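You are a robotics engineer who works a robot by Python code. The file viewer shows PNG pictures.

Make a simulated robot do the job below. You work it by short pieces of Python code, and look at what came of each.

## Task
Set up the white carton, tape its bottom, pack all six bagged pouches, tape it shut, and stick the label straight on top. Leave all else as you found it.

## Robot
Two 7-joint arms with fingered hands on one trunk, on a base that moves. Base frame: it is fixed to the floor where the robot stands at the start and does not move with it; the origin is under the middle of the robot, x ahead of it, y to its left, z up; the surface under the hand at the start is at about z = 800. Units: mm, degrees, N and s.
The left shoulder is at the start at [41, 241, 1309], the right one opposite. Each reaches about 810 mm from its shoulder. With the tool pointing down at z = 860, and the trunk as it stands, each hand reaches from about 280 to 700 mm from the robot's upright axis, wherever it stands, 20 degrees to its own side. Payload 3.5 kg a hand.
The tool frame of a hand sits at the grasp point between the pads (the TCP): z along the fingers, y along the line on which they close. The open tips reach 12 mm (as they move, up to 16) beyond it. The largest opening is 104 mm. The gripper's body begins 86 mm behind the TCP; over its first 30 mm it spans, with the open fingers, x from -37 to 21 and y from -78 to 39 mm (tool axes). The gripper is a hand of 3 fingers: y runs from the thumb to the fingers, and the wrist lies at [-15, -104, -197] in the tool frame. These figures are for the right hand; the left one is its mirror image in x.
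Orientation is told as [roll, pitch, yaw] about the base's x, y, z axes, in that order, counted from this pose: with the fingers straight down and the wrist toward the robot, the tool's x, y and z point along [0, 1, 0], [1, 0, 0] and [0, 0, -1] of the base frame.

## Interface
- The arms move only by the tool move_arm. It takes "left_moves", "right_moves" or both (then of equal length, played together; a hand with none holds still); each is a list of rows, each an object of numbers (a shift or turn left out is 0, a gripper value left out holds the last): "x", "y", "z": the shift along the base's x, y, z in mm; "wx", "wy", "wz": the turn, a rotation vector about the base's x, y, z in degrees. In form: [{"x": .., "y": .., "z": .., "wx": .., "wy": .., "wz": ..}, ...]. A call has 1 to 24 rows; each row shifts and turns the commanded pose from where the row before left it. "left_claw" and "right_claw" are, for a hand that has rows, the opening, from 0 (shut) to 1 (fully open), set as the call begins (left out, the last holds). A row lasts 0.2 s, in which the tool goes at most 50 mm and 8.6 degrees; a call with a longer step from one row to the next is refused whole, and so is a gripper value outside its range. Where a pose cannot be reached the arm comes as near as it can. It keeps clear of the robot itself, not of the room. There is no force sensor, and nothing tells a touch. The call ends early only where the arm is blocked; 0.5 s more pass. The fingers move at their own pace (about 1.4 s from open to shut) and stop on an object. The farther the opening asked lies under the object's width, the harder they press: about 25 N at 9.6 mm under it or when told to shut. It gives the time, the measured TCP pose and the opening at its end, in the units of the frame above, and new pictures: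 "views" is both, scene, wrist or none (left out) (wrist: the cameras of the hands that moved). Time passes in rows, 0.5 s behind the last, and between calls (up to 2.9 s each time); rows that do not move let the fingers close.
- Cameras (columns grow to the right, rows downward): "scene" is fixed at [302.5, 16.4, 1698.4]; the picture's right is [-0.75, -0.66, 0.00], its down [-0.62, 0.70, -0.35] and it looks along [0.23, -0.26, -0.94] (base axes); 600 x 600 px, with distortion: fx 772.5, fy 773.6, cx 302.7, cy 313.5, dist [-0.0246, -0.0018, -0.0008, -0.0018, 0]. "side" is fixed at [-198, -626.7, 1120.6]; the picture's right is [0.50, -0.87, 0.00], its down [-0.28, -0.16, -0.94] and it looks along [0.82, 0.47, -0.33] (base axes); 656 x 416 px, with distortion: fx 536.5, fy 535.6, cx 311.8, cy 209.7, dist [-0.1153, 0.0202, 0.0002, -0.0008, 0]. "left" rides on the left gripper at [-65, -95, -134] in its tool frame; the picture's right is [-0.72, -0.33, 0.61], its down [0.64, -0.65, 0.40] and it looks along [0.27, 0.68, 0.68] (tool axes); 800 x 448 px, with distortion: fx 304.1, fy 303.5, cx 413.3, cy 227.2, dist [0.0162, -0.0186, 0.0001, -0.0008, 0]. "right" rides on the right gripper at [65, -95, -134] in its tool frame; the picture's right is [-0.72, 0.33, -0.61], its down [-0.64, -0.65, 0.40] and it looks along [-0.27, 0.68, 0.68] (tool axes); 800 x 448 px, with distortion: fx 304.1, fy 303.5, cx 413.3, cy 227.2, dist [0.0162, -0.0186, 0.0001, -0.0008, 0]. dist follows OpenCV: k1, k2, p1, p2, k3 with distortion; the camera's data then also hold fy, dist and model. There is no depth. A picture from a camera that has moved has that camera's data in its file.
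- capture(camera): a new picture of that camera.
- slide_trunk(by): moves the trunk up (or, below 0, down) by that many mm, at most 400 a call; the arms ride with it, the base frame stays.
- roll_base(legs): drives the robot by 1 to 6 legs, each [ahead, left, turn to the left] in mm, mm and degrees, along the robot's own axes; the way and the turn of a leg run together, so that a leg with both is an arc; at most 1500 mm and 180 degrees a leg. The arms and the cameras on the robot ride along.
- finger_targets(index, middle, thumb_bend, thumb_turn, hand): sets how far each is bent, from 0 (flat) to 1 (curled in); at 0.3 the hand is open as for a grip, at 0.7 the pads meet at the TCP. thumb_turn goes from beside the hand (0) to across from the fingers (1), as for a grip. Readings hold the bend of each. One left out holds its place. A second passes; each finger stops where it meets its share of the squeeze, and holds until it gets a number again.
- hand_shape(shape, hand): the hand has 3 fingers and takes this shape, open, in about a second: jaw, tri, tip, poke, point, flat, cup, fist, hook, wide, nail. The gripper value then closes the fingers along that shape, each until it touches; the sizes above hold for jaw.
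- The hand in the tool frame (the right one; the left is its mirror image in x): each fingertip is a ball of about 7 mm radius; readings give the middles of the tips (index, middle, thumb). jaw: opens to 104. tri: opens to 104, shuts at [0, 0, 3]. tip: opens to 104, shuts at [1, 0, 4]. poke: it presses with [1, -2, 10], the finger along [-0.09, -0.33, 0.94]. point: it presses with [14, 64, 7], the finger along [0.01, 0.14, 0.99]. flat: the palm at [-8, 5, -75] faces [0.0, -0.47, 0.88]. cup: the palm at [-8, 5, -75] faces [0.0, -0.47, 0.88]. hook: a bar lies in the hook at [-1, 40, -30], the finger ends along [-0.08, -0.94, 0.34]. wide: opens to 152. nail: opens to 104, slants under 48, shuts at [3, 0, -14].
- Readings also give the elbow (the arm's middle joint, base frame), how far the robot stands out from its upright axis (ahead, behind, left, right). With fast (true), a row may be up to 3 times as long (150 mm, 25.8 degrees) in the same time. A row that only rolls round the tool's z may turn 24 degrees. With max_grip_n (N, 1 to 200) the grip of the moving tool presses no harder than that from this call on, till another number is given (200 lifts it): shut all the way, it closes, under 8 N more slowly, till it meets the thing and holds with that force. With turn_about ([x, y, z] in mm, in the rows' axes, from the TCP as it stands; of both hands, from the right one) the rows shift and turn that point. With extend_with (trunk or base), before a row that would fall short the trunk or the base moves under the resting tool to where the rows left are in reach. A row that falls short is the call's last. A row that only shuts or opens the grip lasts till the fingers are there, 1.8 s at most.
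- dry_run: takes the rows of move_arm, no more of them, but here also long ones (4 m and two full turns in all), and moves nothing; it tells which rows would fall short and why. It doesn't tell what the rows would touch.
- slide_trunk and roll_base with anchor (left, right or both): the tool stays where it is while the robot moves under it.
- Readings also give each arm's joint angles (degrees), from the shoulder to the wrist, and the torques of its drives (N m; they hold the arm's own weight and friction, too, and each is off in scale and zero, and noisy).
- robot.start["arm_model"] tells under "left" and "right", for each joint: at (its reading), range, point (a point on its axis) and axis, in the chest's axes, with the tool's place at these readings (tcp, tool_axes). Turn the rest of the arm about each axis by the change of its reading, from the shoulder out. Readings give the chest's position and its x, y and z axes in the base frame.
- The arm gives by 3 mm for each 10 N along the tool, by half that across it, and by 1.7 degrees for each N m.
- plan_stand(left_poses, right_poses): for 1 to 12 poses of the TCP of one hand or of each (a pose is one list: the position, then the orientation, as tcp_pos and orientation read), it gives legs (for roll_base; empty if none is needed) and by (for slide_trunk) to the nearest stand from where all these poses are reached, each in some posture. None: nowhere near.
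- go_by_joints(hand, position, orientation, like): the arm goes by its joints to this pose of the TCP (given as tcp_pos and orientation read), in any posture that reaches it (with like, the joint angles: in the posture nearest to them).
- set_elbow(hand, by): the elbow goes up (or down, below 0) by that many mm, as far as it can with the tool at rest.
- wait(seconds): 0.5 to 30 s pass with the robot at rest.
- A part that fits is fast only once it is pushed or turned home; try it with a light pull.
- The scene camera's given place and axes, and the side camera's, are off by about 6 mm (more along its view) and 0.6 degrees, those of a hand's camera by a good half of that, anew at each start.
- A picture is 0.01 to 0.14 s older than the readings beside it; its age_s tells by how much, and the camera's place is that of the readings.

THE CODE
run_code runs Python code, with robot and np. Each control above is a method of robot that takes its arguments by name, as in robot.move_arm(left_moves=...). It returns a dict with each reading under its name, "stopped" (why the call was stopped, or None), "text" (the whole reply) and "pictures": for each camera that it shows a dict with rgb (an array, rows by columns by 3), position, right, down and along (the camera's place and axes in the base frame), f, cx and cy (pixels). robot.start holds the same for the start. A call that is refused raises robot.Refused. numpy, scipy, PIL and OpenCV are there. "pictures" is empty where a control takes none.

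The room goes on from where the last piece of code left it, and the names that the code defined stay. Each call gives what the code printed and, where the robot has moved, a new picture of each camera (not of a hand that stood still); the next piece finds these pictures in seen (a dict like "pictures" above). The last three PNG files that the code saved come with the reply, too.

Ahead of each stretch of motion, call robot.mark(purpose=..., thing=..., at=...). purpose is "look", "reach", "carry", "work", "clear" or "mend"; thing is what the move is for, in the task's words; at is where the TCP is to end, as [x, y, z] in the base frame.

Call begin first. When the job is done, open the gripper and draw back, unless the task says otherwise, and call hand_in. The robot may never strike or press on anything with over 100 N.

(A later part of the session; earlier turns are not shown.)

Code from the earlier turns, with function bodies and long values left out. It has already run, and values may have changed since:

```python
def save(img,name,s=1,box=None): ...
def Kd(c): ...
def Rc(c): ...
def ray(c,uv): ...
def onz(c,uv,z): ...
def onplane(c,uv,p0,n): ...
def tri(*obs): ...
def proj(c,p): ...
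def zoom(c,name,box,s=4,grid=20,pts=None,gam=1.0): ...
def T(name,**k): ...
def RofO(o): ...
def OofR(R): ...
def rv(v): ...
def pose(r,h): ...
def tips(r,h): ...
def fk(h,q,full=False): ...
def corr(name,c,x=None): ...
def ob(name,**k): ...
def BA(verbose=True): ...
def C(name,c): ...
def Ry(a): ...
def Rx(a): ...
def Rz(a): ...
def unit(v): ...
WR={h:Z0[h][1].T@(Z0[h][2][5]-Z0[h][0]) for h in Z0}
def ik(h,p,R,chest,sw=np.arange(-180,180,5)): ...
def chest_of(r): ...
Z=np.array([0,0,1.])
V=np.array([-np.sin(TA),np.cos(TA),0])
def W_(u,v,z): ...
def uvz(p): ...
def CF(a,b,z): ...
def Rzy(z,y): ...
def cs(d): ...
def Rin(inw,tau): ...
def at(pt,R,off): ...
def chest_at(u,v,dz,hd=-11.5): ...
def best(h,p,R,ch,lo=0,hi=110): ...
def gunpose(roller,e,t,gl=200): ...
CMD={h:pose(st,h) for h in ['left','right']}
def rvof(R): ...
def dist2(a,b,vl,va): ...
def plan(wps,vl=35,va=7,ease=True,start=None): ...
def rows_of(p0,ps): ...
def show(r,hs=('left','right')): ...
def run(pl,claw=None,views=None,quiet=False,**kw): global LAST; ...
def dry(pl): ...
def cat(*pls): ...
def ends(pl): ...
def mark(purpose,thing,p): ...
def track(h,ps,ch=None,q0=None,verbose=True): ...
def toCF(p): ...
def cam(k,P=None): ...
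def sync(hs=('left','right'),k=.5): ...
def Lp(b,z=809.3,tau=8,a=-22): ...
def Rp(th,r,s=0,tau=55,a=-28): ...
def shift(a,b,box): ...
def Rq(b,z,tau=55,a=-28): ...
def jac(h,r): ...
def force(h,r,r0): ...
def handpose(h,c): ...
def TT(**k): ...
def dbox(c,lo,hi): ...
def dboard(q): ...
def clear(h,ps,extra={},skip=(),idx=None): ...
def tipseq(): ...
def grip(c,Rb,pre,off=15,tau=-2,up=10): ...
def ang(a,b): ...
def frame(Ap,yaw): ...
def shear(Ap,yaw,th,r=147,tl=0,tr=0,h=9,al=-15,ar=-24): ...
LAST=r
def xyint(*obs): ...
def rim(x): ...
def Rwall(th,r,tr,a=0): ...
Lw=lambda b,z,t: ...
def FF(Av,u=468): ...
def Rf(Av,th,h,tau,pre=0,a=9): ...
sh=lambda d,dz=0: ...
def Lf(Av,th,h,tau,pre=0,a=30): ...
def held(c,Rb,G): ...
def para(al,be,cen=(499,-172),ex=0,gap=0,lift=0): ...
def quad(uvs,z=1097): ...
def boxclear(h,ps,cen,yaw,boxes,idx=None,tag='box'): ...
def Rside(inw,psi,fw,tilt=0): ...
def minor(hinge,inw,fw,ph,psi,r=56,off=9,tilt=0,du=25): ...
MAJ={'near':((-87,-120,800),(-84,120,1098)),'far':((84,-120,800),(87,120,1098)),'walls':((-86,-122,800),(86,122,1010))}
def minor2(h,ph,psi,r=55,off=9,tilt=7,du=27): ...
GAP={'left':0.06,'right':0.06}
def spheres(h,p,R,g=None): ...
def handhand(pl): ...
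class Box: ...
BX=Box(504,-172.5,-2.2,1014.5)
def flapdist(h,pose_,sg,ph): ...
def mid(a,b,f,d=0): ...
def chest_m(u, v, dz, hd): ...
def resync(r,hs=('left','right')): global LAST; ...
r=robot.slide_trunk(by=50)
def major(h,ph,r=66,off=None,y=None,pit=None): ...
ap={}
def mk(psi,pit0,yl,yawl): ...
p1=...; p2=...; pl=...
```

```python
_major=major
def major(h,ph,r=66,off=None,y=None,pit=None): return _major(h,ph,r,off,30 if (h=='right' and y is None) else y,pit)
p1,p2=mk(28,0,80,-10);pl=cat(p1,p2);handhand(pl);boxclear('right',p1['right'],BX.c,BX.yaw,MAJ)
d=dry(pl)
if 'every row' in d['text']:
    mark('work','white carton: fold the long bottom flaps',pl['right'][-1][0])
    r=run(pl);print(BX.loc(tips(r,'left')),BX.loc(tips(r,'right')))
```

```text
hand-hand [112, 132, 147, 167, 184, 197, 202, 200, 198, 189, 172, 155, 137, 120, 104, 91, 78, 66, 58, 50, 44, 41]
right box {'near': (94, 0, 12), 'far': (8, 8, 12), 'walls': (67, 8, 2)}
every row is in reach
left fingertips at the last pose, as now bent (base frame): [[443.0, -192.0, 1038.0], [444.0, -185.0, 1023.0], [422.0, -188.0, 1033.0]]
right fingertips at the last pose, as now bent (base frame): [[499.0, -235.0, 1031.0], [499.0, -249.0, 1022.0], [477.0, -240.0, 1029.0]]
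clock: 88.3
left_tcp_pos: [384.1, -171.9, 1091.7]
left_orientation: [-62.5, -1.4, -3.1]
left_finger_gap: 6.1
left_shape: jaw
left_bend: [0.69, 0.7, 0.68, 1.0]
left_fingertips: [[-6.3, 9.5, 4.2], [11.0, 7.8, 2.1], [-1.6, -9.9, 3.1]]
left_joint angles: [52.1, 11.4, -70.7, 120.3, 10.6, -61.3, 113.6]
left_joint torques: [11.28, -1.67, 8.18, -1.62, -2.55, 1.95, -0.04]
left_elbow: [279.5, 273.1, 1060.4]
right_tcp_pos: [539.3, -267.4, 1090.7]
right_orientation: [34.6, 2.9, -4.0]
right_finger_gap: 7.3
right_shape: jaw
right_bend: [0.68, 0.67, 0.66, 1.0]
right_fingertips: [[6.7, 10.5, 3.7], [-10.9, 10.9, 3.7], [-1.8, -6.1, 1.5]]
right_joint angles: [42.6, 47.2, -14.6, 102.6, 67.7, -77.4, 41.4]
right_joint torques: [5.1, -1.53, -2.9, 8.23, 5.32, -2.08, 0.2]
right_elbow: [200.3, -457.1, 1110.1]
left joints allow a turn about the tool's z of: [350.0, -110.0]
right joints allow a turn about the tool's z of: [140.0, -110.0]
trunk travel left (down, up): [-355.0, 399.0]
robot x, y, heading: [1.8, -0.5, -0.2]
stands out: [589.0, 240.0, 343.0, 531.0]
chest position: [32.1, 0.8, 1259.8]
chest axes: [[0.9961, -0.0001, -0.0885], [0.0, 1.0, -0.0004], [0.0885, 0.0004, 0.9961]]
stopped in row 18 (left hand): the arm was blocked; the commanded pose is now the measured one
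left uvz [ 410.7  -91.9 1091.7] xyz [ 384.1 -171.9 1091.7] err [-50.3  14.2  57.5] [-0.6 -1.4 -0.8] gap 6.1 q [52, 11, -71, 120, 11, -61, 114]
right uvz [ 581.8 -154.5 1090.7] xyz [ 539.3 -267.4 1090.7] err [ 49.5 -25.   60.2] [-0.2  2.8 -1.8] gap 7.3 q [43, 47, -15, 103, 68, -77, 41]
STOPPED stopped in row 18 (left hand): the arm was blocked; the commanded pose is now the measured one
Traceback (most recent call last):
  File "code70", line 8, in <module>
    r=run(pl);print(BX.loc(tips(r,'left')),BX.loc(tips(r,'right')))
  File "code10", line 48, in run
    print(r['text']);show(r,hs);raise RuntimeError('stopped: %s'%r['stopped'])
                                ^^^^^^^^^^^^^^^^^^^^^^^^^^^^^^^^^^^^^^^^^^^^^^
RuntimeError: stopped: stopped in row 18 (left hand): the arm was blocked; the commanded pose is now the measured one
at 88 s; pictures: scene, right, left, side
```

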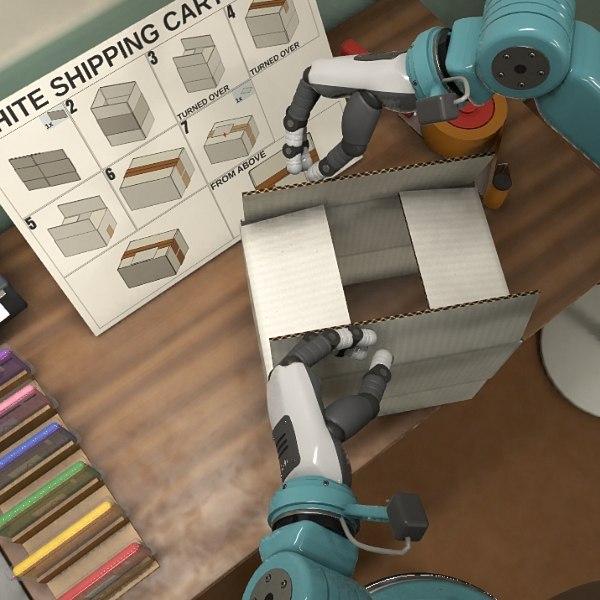

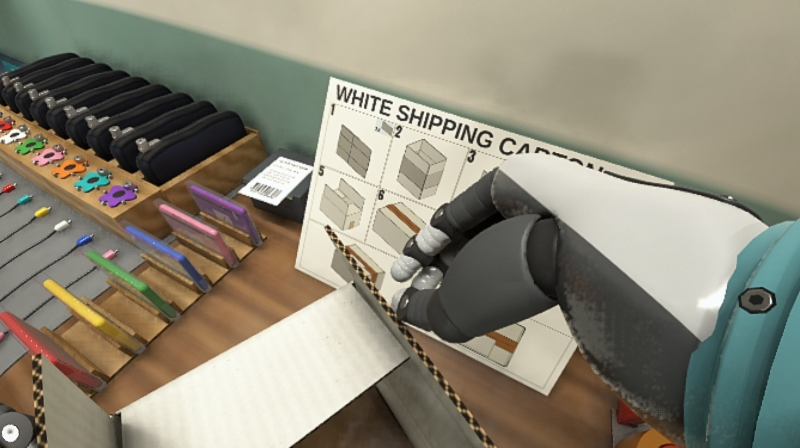

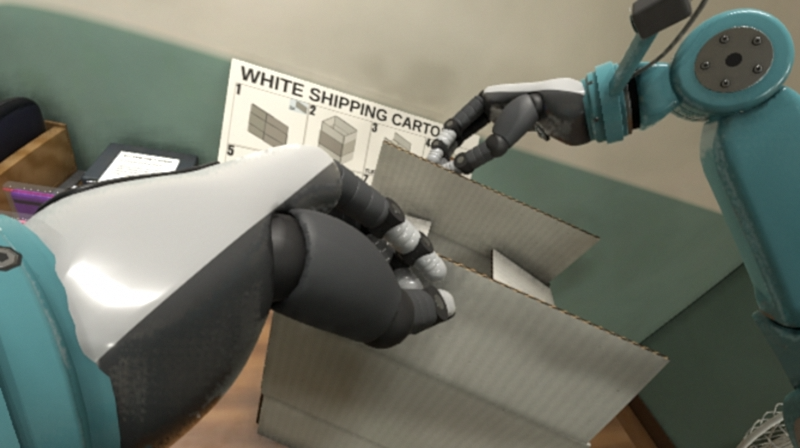

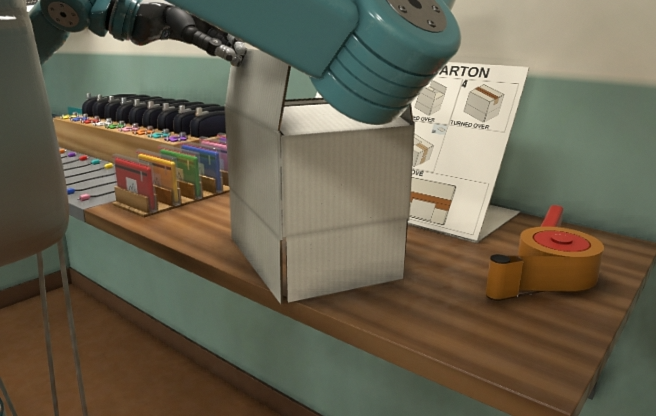

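```python
r=robot.wait(seconds=0.5);resync(r);show(r);print(r['left_joint torques'],r['right_joint torques'])
P15={k:robot.capture(camera=k)['pictures'][k] for k in ['scene','side','left','right']}
zoom(cam('scene',P15),'a.png',(220,120,560,450),4,grid=20)
zoom(cam('side',P15),'b.png',(200,30,440,320),4.5,grid=20,gam=.85)
```

```text
left uvz [ 407.6  -92.3 1091.9] xyz [ 381.  -171.7 1091.9] err [0. 0. 0.] [0. 0. 0.] gap 6.5 q [53, 12, -71, 120, 12, -61, 113]
right uvz [ 581.2 -155.6 1090.9] xyz [ 538.5 -268.3 1090.9] err [0. 0. 0.] [0. 0. 0.] gap 8.0 q [42, 47, -14, 103, 68, -77, 41]
[11.31, -0.87, 7.99, -2.23, -2.78, 1.48, 0.05] [4.67, -2.25, -3.25, 9.21, 5.92, -2.12, 0.31]
at 89 s; pictures: scene, side, a.png, b.png
```

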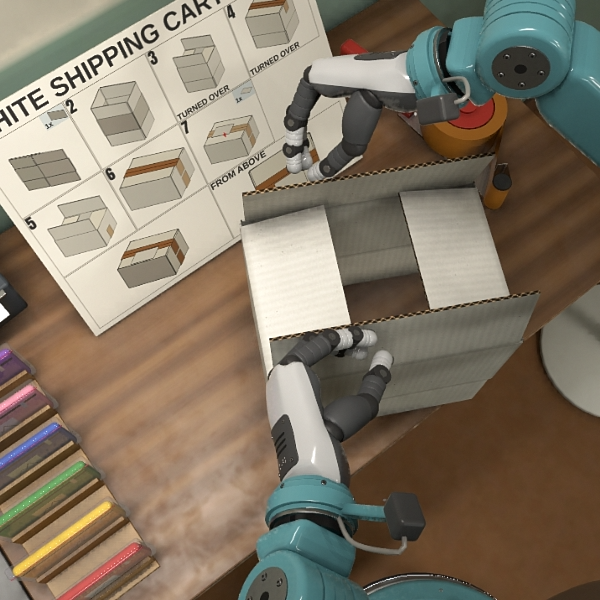

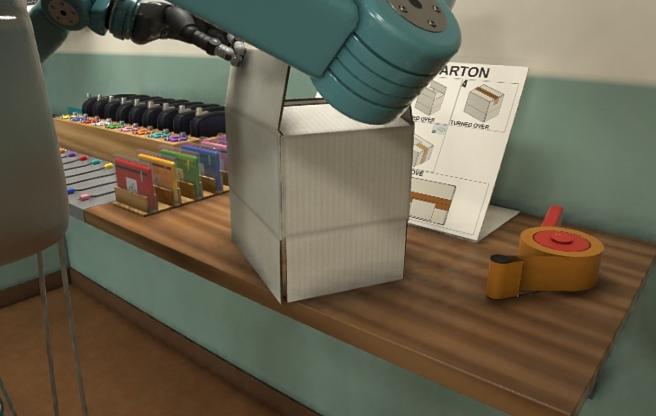

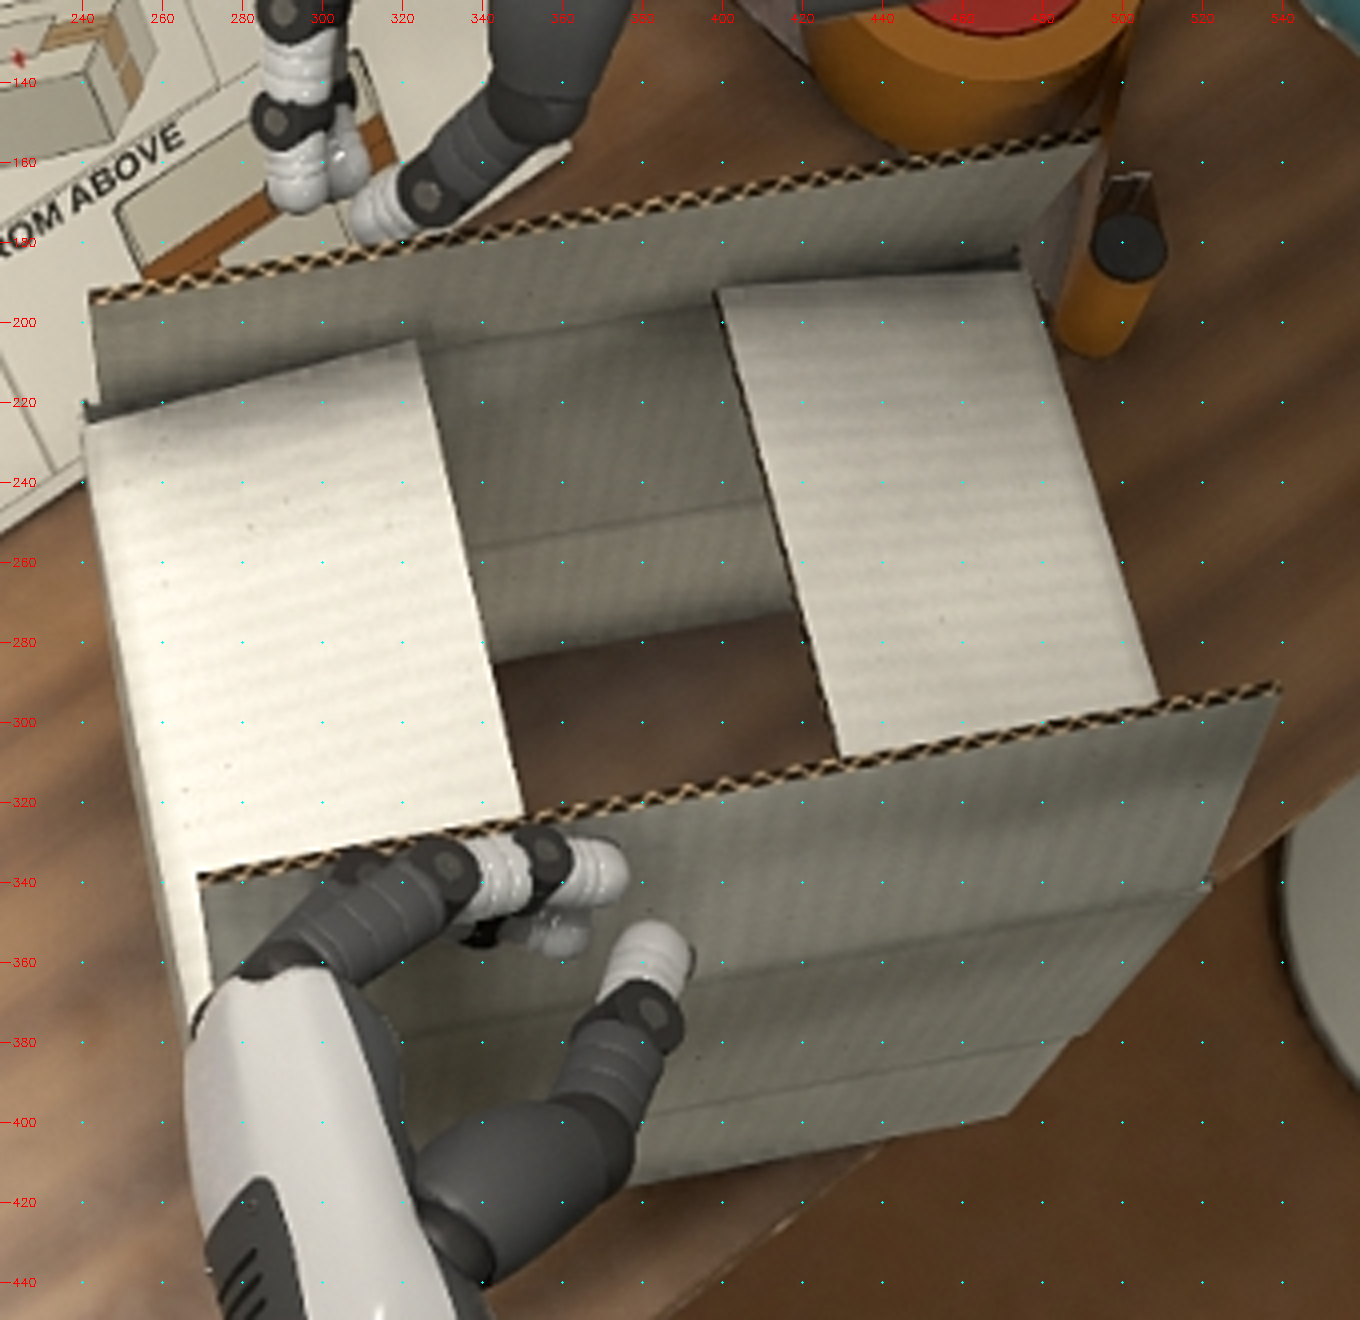

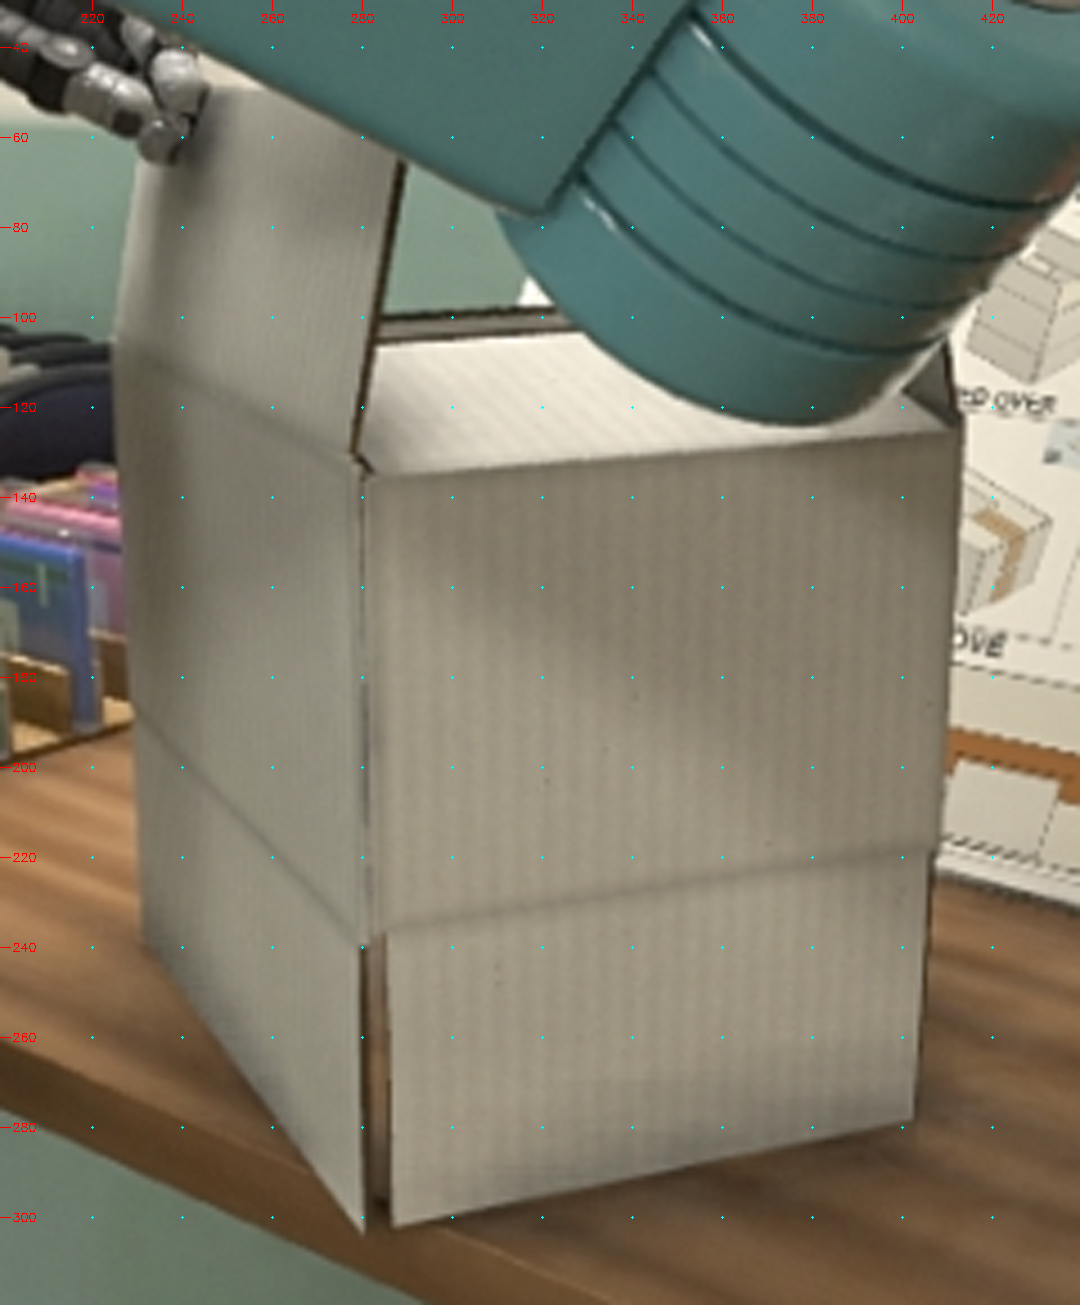

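```python
seen.update(P15)
q=[TT(scene=(522,340.5),side=(279,131.5)),TT(scene=(474,183),side=(412.5,121.5)),TT(scene=(471,398),side=(280,303)),TT(scene=(241,221),right=(353,283)),TT(scene=(539.5,291),left=(668,357)),TT(scene=(242,193),right=(326,227),left=(384,139))]
print(uvz(onz(cam('side'),(402,278),804)),uvz(onz(cam('side'),(231,238),801)))
print(uvz(tips(r,'left')),uvz(tips(r,'right')))
```

```text
[ 294.  -300.2 1012.4] cf [-159.9 -268.3 1012.4] uvz [ 347.9 -235.6 1012.4] [0.7 0.7]
[ 430.8 -405.7 1011.8] cf [ -15.4 -362.9 1011.8] uvz [ 503.  -311.6 1011.8] [0.6 0.6]
[ 294.2 -296.1  799.2] cf [-160.  -264.1  799.2] uvz [ 347.3 -231.5  799.2] [0.3 0.3]
[ 578.4 -215.1 1006.7] cf [ 117.2 -161.6 1006.7] uvz [ 609.7  -95.5 1006.7] [1.5 1.5]
[ 309.  -306.7 1097.7] cf [-144.4 -273.6 1097.7] uvz [ 364.  -239.  1097.7] [0.4 0.4]
[ 562.4 -208.6 1094.7] cf [ 100.7 -156.3 1094.7] uvz [ 592.7  -92.3 1094.7] [1.5 1.  1.2]
[ 495.3 -313.7  804. ] [446.9 -24.2 801. ]
[[ 417.8  -97.7 1095.6]
 [ 416.2  -88.4 1080.4]
 [ 398.2  -97.  1091.8]] [[ 590.6 -146.6 1091.2]
 [ 592.5 -161.  1081.3]
 [ 572.2 -158.1 1088.8]]
at 89 s; pictures: none, as the robot has not moved
```

```python
BX=Box(478.6,-165.6,-37.6,1013.5)
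print(BX.loc(CMD['left'][0]),BX.loc(CMD['right'][0]))
def Rhold(dz,x=22,lean=12): return at(BX.P(x,0,dz),rv(BX.x*lean)@Rzy(-Z,BX.y),(0,0,3))
e=Rhold(112,lean=0)
pl=plan({'left':[(CMD['left'][0]-BX.x*14,CMD['left'][1])]+[(CMD['left'][0]-BX.x*34-Z*4,CMD['left'][1])]*2,
         'right':[(CMD['right'][0]+BX.x*14+Z*2,CMD['right'][1]),mid(CMD['right'],e,.15,BX.x*25+Z*32),e]},vl=20,va=7)
handhand(pl);track('right',pl['right']+[Rhold(50,lean=0),Rhold(2,lean=0)]);clear('right',pl['right'])
print([flapdist('right',p,1,8)[0] for p in pl['right']])
dry(pl)
```

```text
[-96.   34.6  78.4] [87.7 54.2 77.4]
hand-hand [155, 176, 189, 187, 184, 180, 174, 167, 156, 143, 127, 118]
right [(45, 39, 2), (45, 37, 4), (45, 34, 4), (45, 33, 6), (45, 32, 6), (45, 30, 5), (45, 28, 5), (45, 26, 4), (45, 24, 4), (45, 22, 3), (45, 20, 3), (45, 19, 2), (50, 27, 10), (50, 31, 8)] [ 33.  50. -15. 112.  75. -83. -20.]
right clear {}
[3, 11, 25, 24, 22, 20, 19, 20, 19, 23, 33, 40]
every row is in reach
left fingertips at the last pose, as now bent (base frame): [[369.0, -164.0, 1089.0], [369.0, -156.0, 1075.0], [349.0, -159.0, 1085.0]]
right fingertips at the last pose, as now bent (base frame): [[448.0, -249.0, 1119.0], [462.0, -259.0, 1119.0], [443.0, -269.0, 1121.0]]
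at 89 s; pictures: scene, side
```

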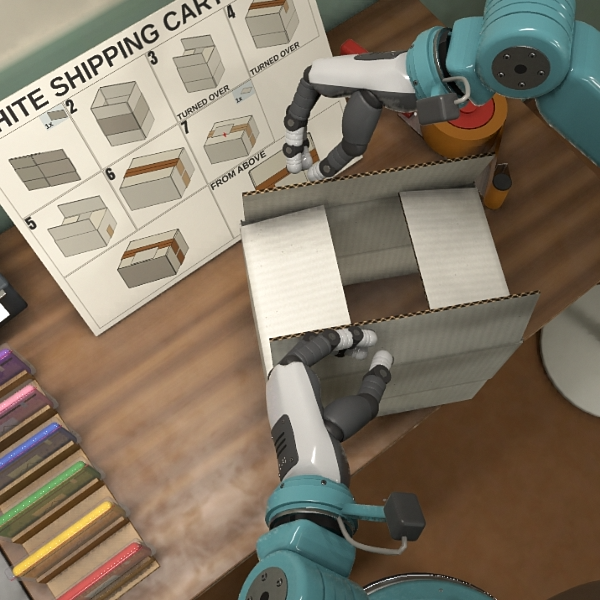

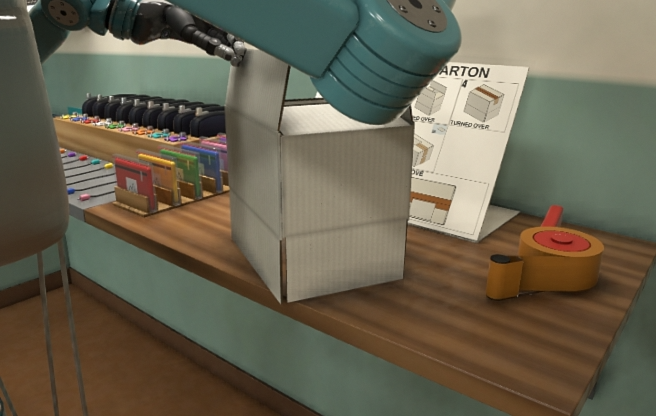

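```python
pl=plan({'left':[(CMD['left'][0]-BX.x*30,CMD['left'][1])],'right':[(CMD['right'][0]+BX.x*30+Z*3,CMD['right'][1])]},vl=7)
mark('mend','white carton: release the jammed long flaps',pl['right'][-1][0])
r=run(pl);print(r['left_joint torques'],r['right_joint torques'])
```

```text
left uvz [ 388.   -83.8 1089.1] xyz [ 363.5 -159.5 1089.1] err [ 6.3 -6.1 -2.8] [-0.  -0.  -1.3] gap 7.0 q [51, 15, -72, 125, 12, -61, 114]
right uvz [ 599.6 -160.  1087.7] xyz [ 555.7 -276.3 1087.7] err [-6.6 10.3 -6.2] [0.6 0.9 0.7] gap 7.6 q [46, 46, -16, 96, 68, -77, 37]
[9.03, 0.34, 5.22, 1.96, -0.64, 0.77, -0.11] [11.07, 4.12, 3.86, 2.61, 0.38, 0.28, 0.08]
at 91 s; pictures: scene, right, left, side
```

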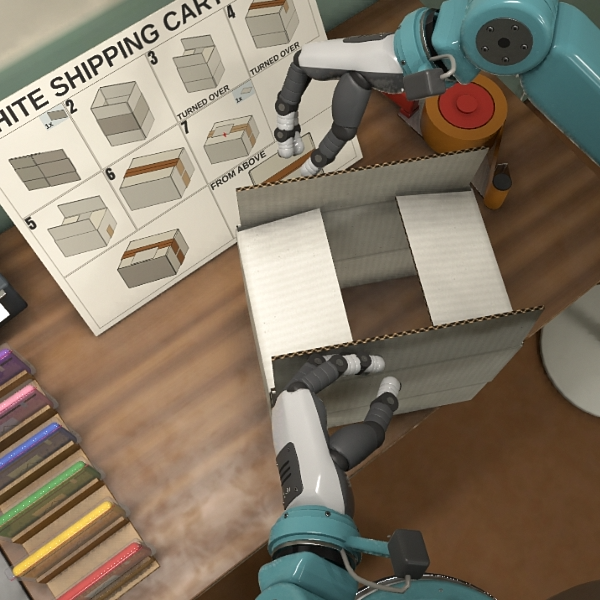

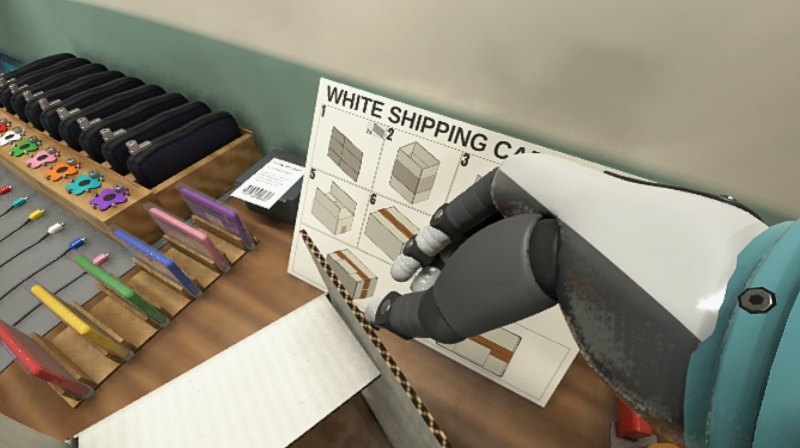

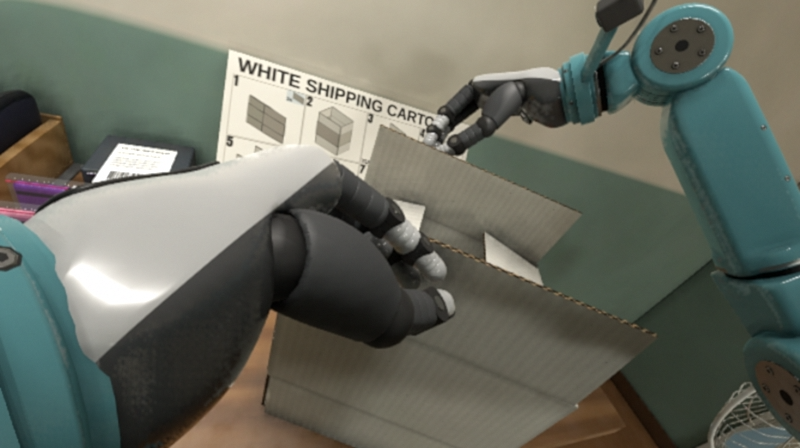

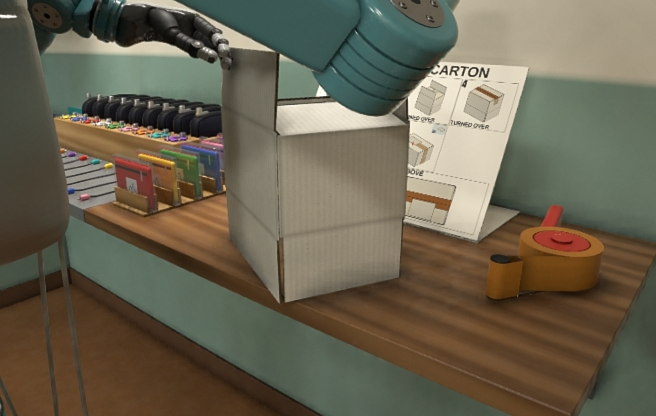

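```python
r=robot.wait(seconds=0.5);resync(r)
e=Rhold(108,lean=0)
p1=plan({'right':[mid(CMD['right'],e,.12,BX.x*16+Z*34)]},vl=22,va=7)
p2=plan({'right':[e]},vl=20,va=7,start=ends(p1))
mark('mend','white carton: hold both short bottom flaps down',e[0])
run(p1,quiet=True);r=run(p2,claw={'right':1.0});GAP['right']=1.0
print(BX.loc(tips(r,'right')))
```

```text
right uvz [ 498.2 -175.  1123.7] xyz [ 453.3 -270.8 1123.7] err [-0.1  0.3 -0.8] [ 0.2 -0.3 -0.2] gap 104.1 q [52, 53, -19, 111, 84, -92, -11]
[[ 16.4  59.4 107.6]
 [ 32.7  58.5 107.1]
 [ 22.1 -59.2 108.1]]
at 95 s; pictures: scene, right, side
```

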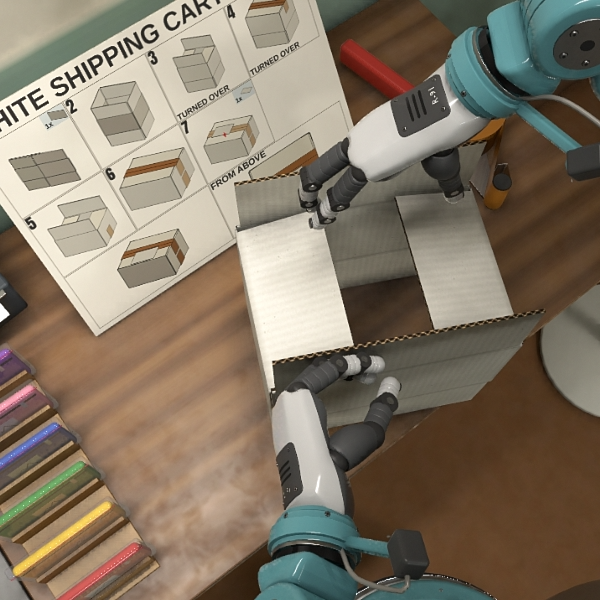

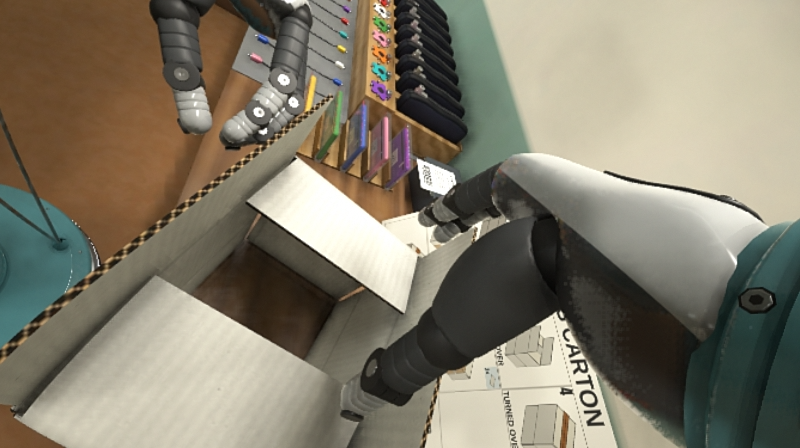

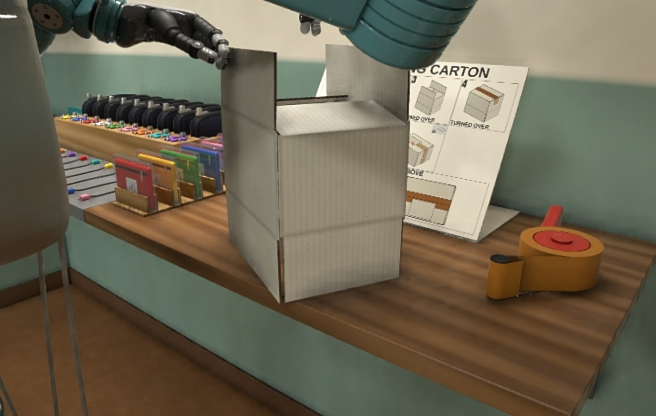

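```python
NR=TT(scene=(522,341),side=(277,130.5));FR=TT(scene=(470.5,186),side=(408.5,121));FL=TT(scene=(236.5,229),right=(421,255));NL=TT(scene=(270,403),right=(298,154))
def fitbox(NR,FR,FL,NL,top):
    c=uvz((NR+FR+FL+NL)/4);x=unit((FR+FL-NR-NL)*[1,1,0]);y=unit((FL+NL-FR-NR)*[1,1,0]);x2=x+np.cross(y,Z)*1.4
    b=Box(c[0],c[1],np.degrees(np.arctan2(x2[1],x2[0])),top);print('box',c,round(b.yaw,1),'angle',round(ang(x,y),1),b.loc(np.array([NR,FR,FL,NL])));return b
BX=fitbox(NR,FR,FL,NL,1013.5)
RLk=CMD['left'][1]
def pushpose(h,sg,ph,R,y,r=64,pt=(2.5,9,4),gap=-1):
    c,s=cs(ph)
    for off in np.arange(4,70,.5):
        p=at(BX.P(sg*85,y,-1.5)+(-sg*BX.x*s+Z*c)*r+(sg*BX.x*c+Z*s)*off,R,pt)
        if flapdist(h,p,sg,ph)[0]>=gap: return p
p1=plan({'right':[Rhold(40,lean=0),Rhold(0,lean=0)],'left':[pushpose('left',-1,0,RLk,20,gap=9),pushpose('left',-1,0,RLk,10,gap=5)]},vl=18)
p2=plan({'right':[Rhold(0,lean=0)]*5,'left':[pushpose('left',-1,ph,rv(BX.y*ph/7)@RLk,8,r=rr) for ph,rr in [(0,64),(20,62),(40,60),(60,56),(80,52)]]},vl=11,va=4,start=ends(p1))
pl=cat(p1,p2);handhand(pl);print([BX.loc(p[0]).round().tolist() for p in pl['left'][::2]])
print([flapdist('right',p,1,0) for p in p1['right'][-3:]],[flapdist('right',p1['right'][-1],-1,ph) for ph in (0,20,40,60,80)])
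d=dry(pl)
```

```text
[ 293.3 -298.7 1013.7] cf [-160.7 -266.8 1013.7] uvz [ 347.  -234.2 1013.7] [0.1 0.1]
[ 431.3 -400.3 1011.9] cf [ -15.3 -357.6 1011.9] uvz [ 502.5 -306.3 1011.9] [0.5 0.5]
[ 575.6 -204.8 1010.6] cf [ 113.6 -151.5 1010.6] uvz [ 604.9  -85.9 1010.6] [0.1 0.1]
[ 437.4  -98.6 1004.2] cf [ -32.4  -56.3 1004.2] uvz [ 448.3   -9.5 1004.2] [4.9 4.9]
box [ 475.7 -159.  1010.1] -36.5 angle 90.9 [[ -84.9 -122.5    0.2]
 [  86.5 -122.3   -1.6]
 [  86.4  120.8   -2.9]
 [ -87.9  124.    -9.3]]
hand-hand [99, 98, 98, 96, 96, 96, 94, 94, 89, 78, 67, 57, 45, 35, 26, 20, 18, 16]
[[-116.0, 29.0, 74.0], [-122.0, 23.0, 68.0], [-125.0, 17.0, 66.0], [-122.0, 10.0, 66.0], [-115.0, 6.0, 66.0], [-95.0, 5.0, 66.0], [-74.0, 5.0, 63.0], [-57.0, 5.0, 51.0], [-46.0, 5.0, 33.0]]
[(39, 6), (39, 10), (33, 15)] [(42, 17), (35, 17), (32, 7), (13, 5), (8, 3)]
every row is in reach
left fingertips at the last pose, as now bent (base frame): [[413.0, -229.0, 1043.0], [410.0, -219.0, 1029.0], [393.0, -223.0, 1042.0]]
right fingertips at the last pose, as now bent (base frame): [[483.0, -213.0, 1013.0], [496.0, -223.0, 1012.0], [417.0, -312.0, 1014.0]]
at 95 s; pictures: scene, side
```

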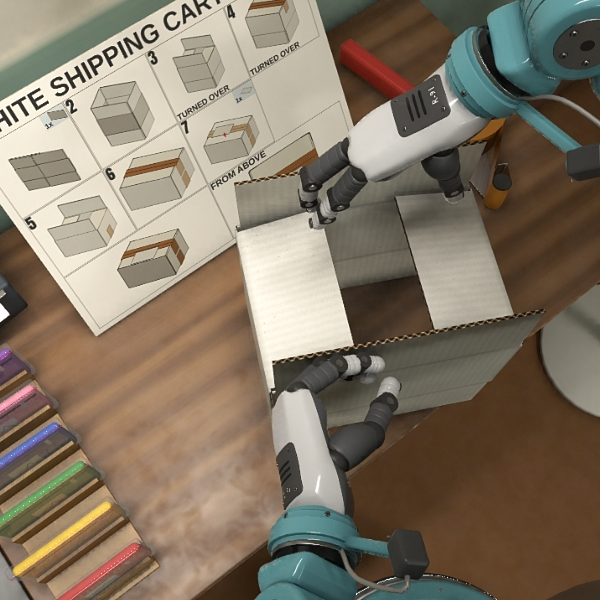

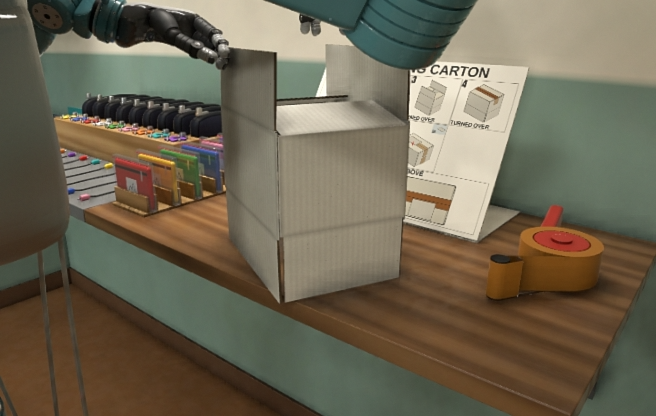

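```python
mark('work','white carton: fold the near long bottom flap',pl['left'][-1][0])
r=run(pl);print(BX.loc(tips(r,'left')),BX.loc(tips(r,'right')))
```

```text
right uvz [ 496.2 -168.3 1015.9] xyz [ 452.7 -263.9 1015.9] err [ 0.6 -0.2 -0.6] [ 0.1 -0.1 -0. ] gap 95.4 q [36, 53, -21, 112, 77, -79, -19]
left uvz [ 438.9 -136.2 1041.6] xyz [ 402.9 -221.  1041.6] err [ 1.  -1.1  0.1] [ 0.1 -0.1 -0. ] gap 4.4 q [56, 2, -73, 102, 23, -59, 110]
[[-31.9   4.9  28.4]
 [-37.3  10.9  15. ]
 [-50.3  -2.7  28.2]] [[ 17.1  59.4  -0.4]
 [ 33.4  58.5  -0.9]
 [ 21.4 -58.9   1.6]]
at 99 s; pictures: scene, right, left, side
```

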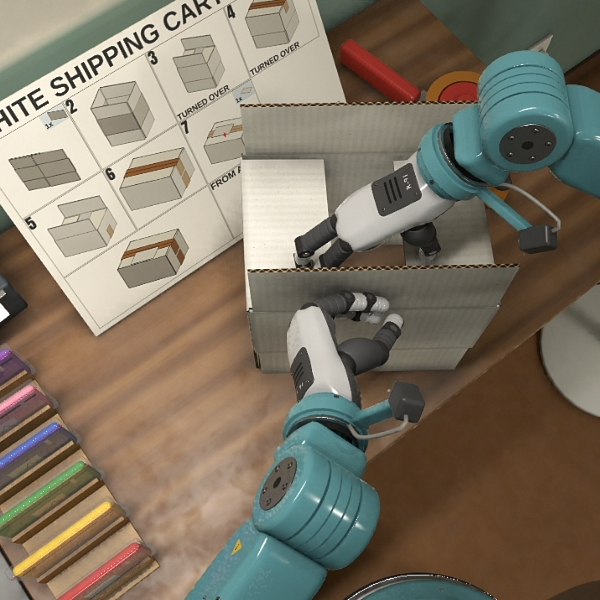

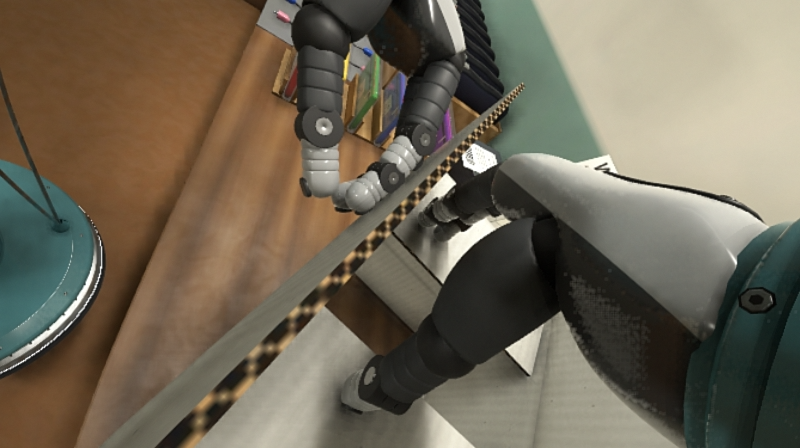

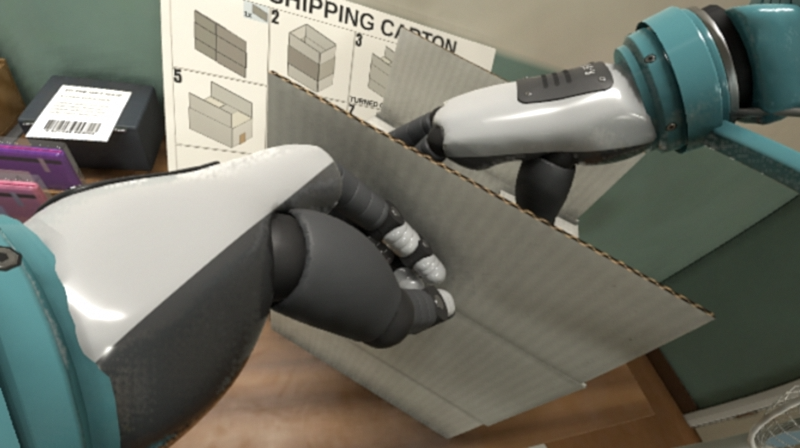

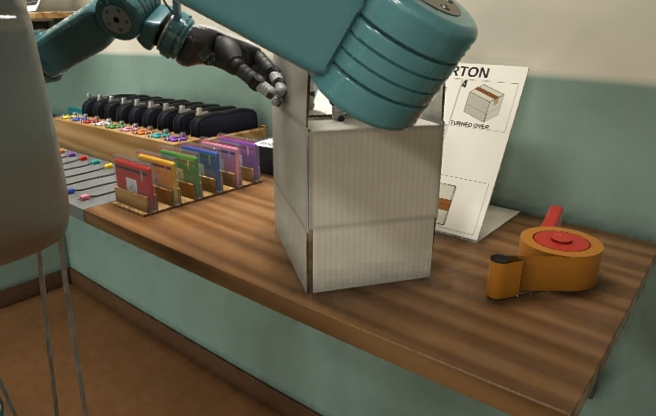

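```python
P16=dict(seen)
NR=TT(scene=(499,308),side=(308.5,128));FL=onz(cam('scene'),(241.5,159),1011);NL=onz(cam('scene'),(247,311),1013);FR=onplane(cam('side'),(443,124),[0,0,1011],Z)
print(uvz(np.array([NR,FL,NL,FR])))
FR=NR+FL-NL
BX=fitbox(NR,FR,FL,NL,1013.5)
print(BX.loc(onz(cam('scene'),(248,268),1096)),BX.loc(onz(cam('scene'),(518,265),1096)),BX.loc(onz(cam('scene'),(239,104),1097)),BX.loc(tips(r,'right')),BX.loc(tips(r,'left')))
zoom(cam('scene'),'a.png',(220,80,560,400),4,grid=20,pts=np.array([NR,FR,FL,NL]))
```

```text
[ 331.  -314.5 1010.9] cf [-121.9 -279.6 1010.9] uvz [ 387.  -242.2 1010.9] [2.4 2.4]
[[ 387.  -242.2 1010.9]
 [ 667.5 -136.3 1011. ]
 [ 527.   -43.4 1013. ]
 [ 518.4 -345.7 1011. ]]
box [ 527.2 -189.2 1010.9] -46.0 angle 88.3 [[ -85.7 -123.    -2.6]
 [  82.7 -120.1   -4.6]
 [  85.7  123.    -2.5]
 [ -82.7  120.1   -0.5]]
[-74.8 114.4  82.5] [ -80.7 -118.6   82.5] [ 91.5 119.7  83.5] [[-52.6  57.2  -0.4]
 [-36.3  59.   -0.9]
 [-28.8 -58.8   1.6]] [[ -91.9   -4.6   28.4]
 [ -98.2    0.4   15. ]
 [-108.8  -15.2   28.2]]
at 99 s; pictures: a.png
```

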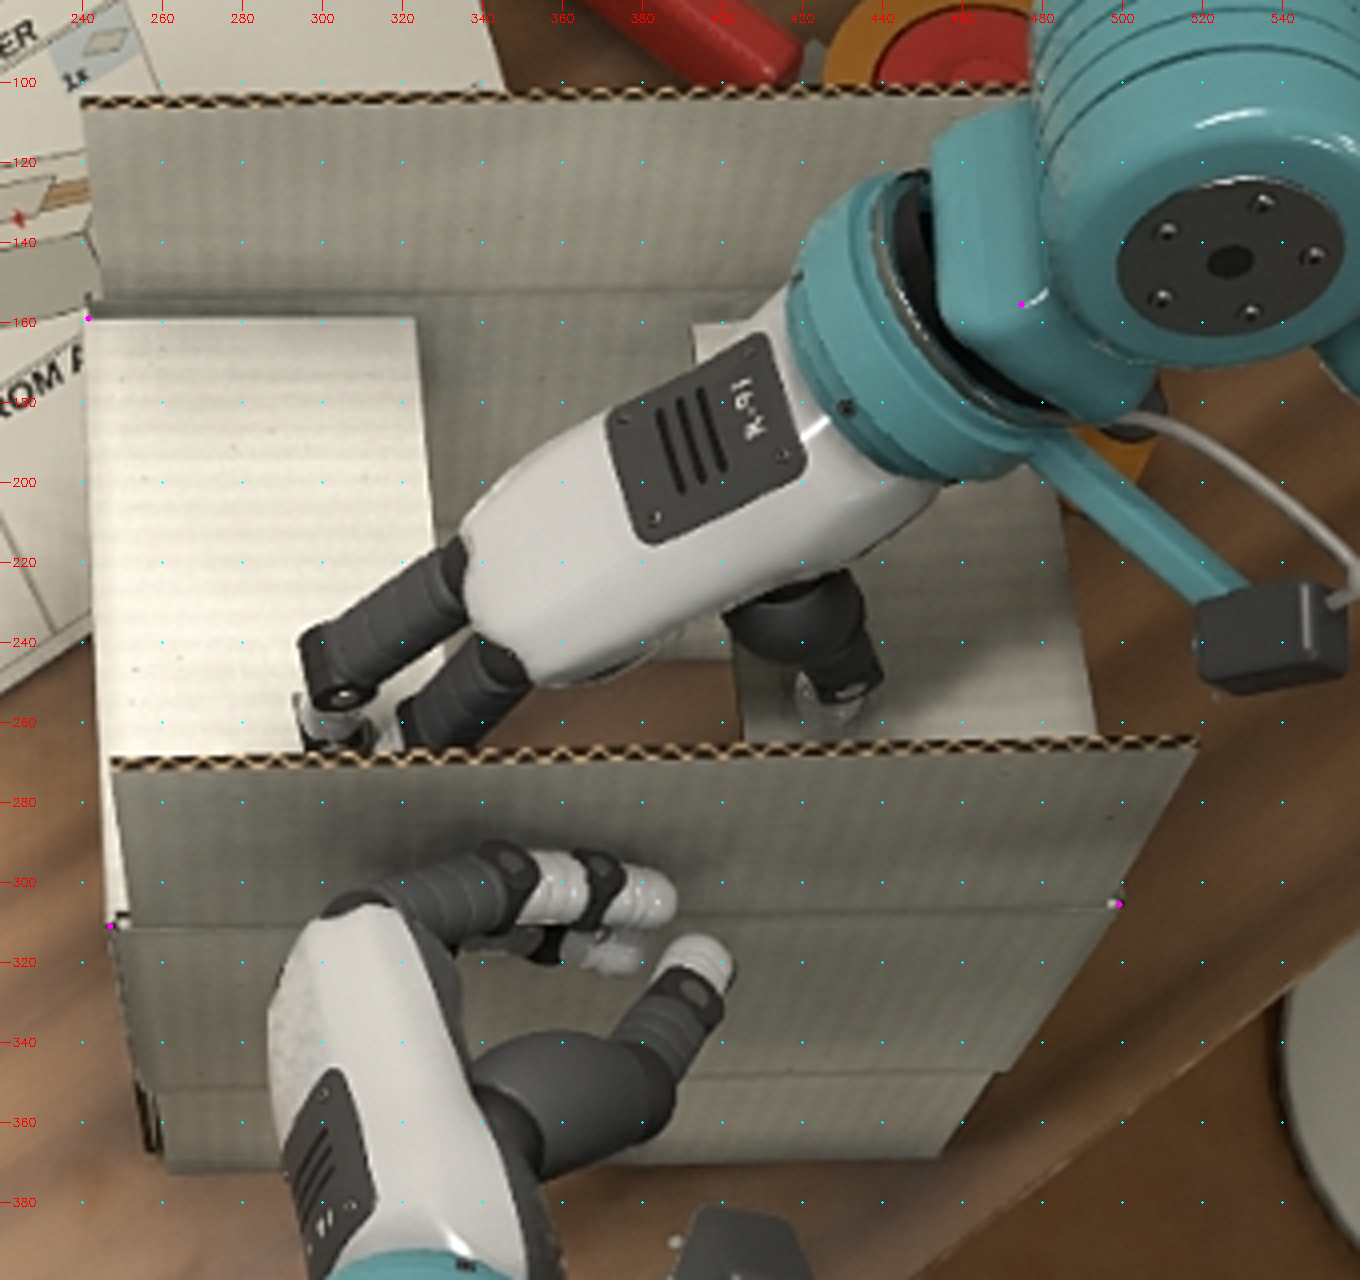

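```python
def relmove(pose_,b0,b1,dz=0): Rr=b1.R@b0.R.T;return (b1.c+Rr@(pose_[0]-b0.c)+Z*dz,Rr@pose_[1])
B1=Box(490,-175,-16,1013.5);Bm=Box(508,-182,-32,1013.5)
R_0=CMD['right']
def Rflat(x,pit): 
    c,s=cs(28+0-pit);return Rzy(x*s-Z*c,x*c+Z*s)
LM=np.array([10.6,105.8,-18.8])
Lt=at(B1.P(-92,25,135),Rflat(B1.x,0),LM)
print(uvz(Lt[0]),Lt[0]+Lt[1]@WR['left'])
Lw1=(CMD['left'][0]-BX.x*45+Z*25+V*10,CMD['left'][1])
pl=plan({'left':[Lw1,(W_(395,-50,1125),CMD['left'][1]),(W_(395,-50,1135),CMD['left'][1])],'right':[(R_0[0]-Z*10,R_0[1]),relmove(R_0,BX,Bm,-10),relmove(R_0,BX,B1,-10)]},vl=14,va=3.5)
handhand(pl);dry(pl)
```

```text
[ 315.1 -146.8 1082.2] [ 105.9 -141.3 1207.4]
hand-hand [23, 34, 45, 56, 64, 70, 75, 81, 86, 89, 88, 86, 84, 83, 82, 82]
every row is in reach
left fingertips at the last pose, as now bent (base frame): [[388.0, -136.0, 1137.0], [385.0, -127.0, 1123.0], [368.0, -130.0, 1135.0]]
right fingertips at the last pose, as now bent (base frame): [[410.0, -200.0, 1003.0], [427.0, -202.0, 1002.0], [402.0, -314.0, 1005.0]]
at 101 s; pictures: scene, side
```

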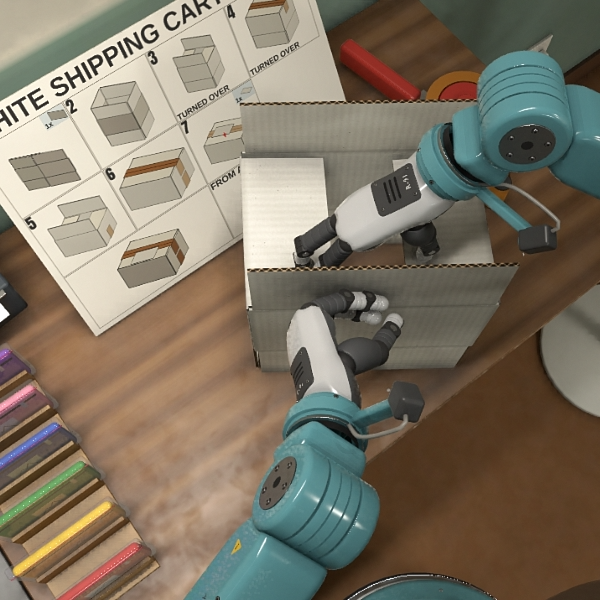

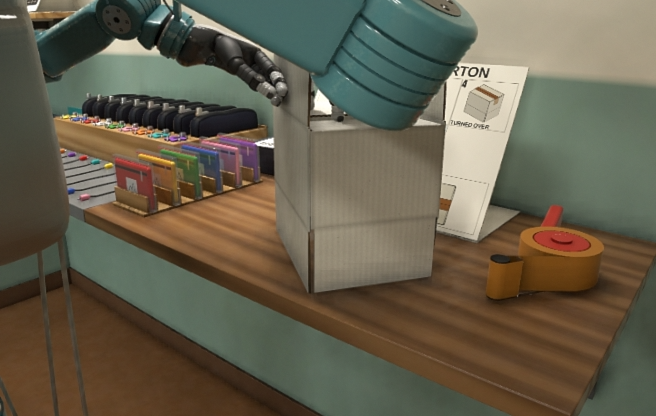

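```python
pl=plan({'left':[(Lw1[0]+Z*25,Lw1[1]),(W_(400,-55,1135),CMD['left'][1]),(W_(400,-55,1150),CMD['left'][1])],'right':[(R_0[0]-Z*10,R_0[1]),relmove(R_0,BX,Bm,-10),relmove(R_0,BX,B1,-10)]},vl=16,va=3.2)
mark('mend','white carton: draw it back from the board',pl['right'][-1][0])
r=run(pl)
```

```text
left uvz [ 401.7  -55.6 1150.3] xyz [ 382.5 -134.6 1150.3] err [ 1.5 -1.   0.3] [ 0.1 -0.1 -0. ] gap 4.3 q [65, 14, -61, 124, 39, -75, 111]
right uvz [ 452.4 -173.4 1006.8] xyz [ 408.7 -260.1 1006.8] err [ 0.1 -0.8  0.3] [ 0.2 -0.  -0.3] gap 90.6 q [36, 54, -22, 109, 93, -87, -48]
at 106 s; pictures: scene, right, left, side
```

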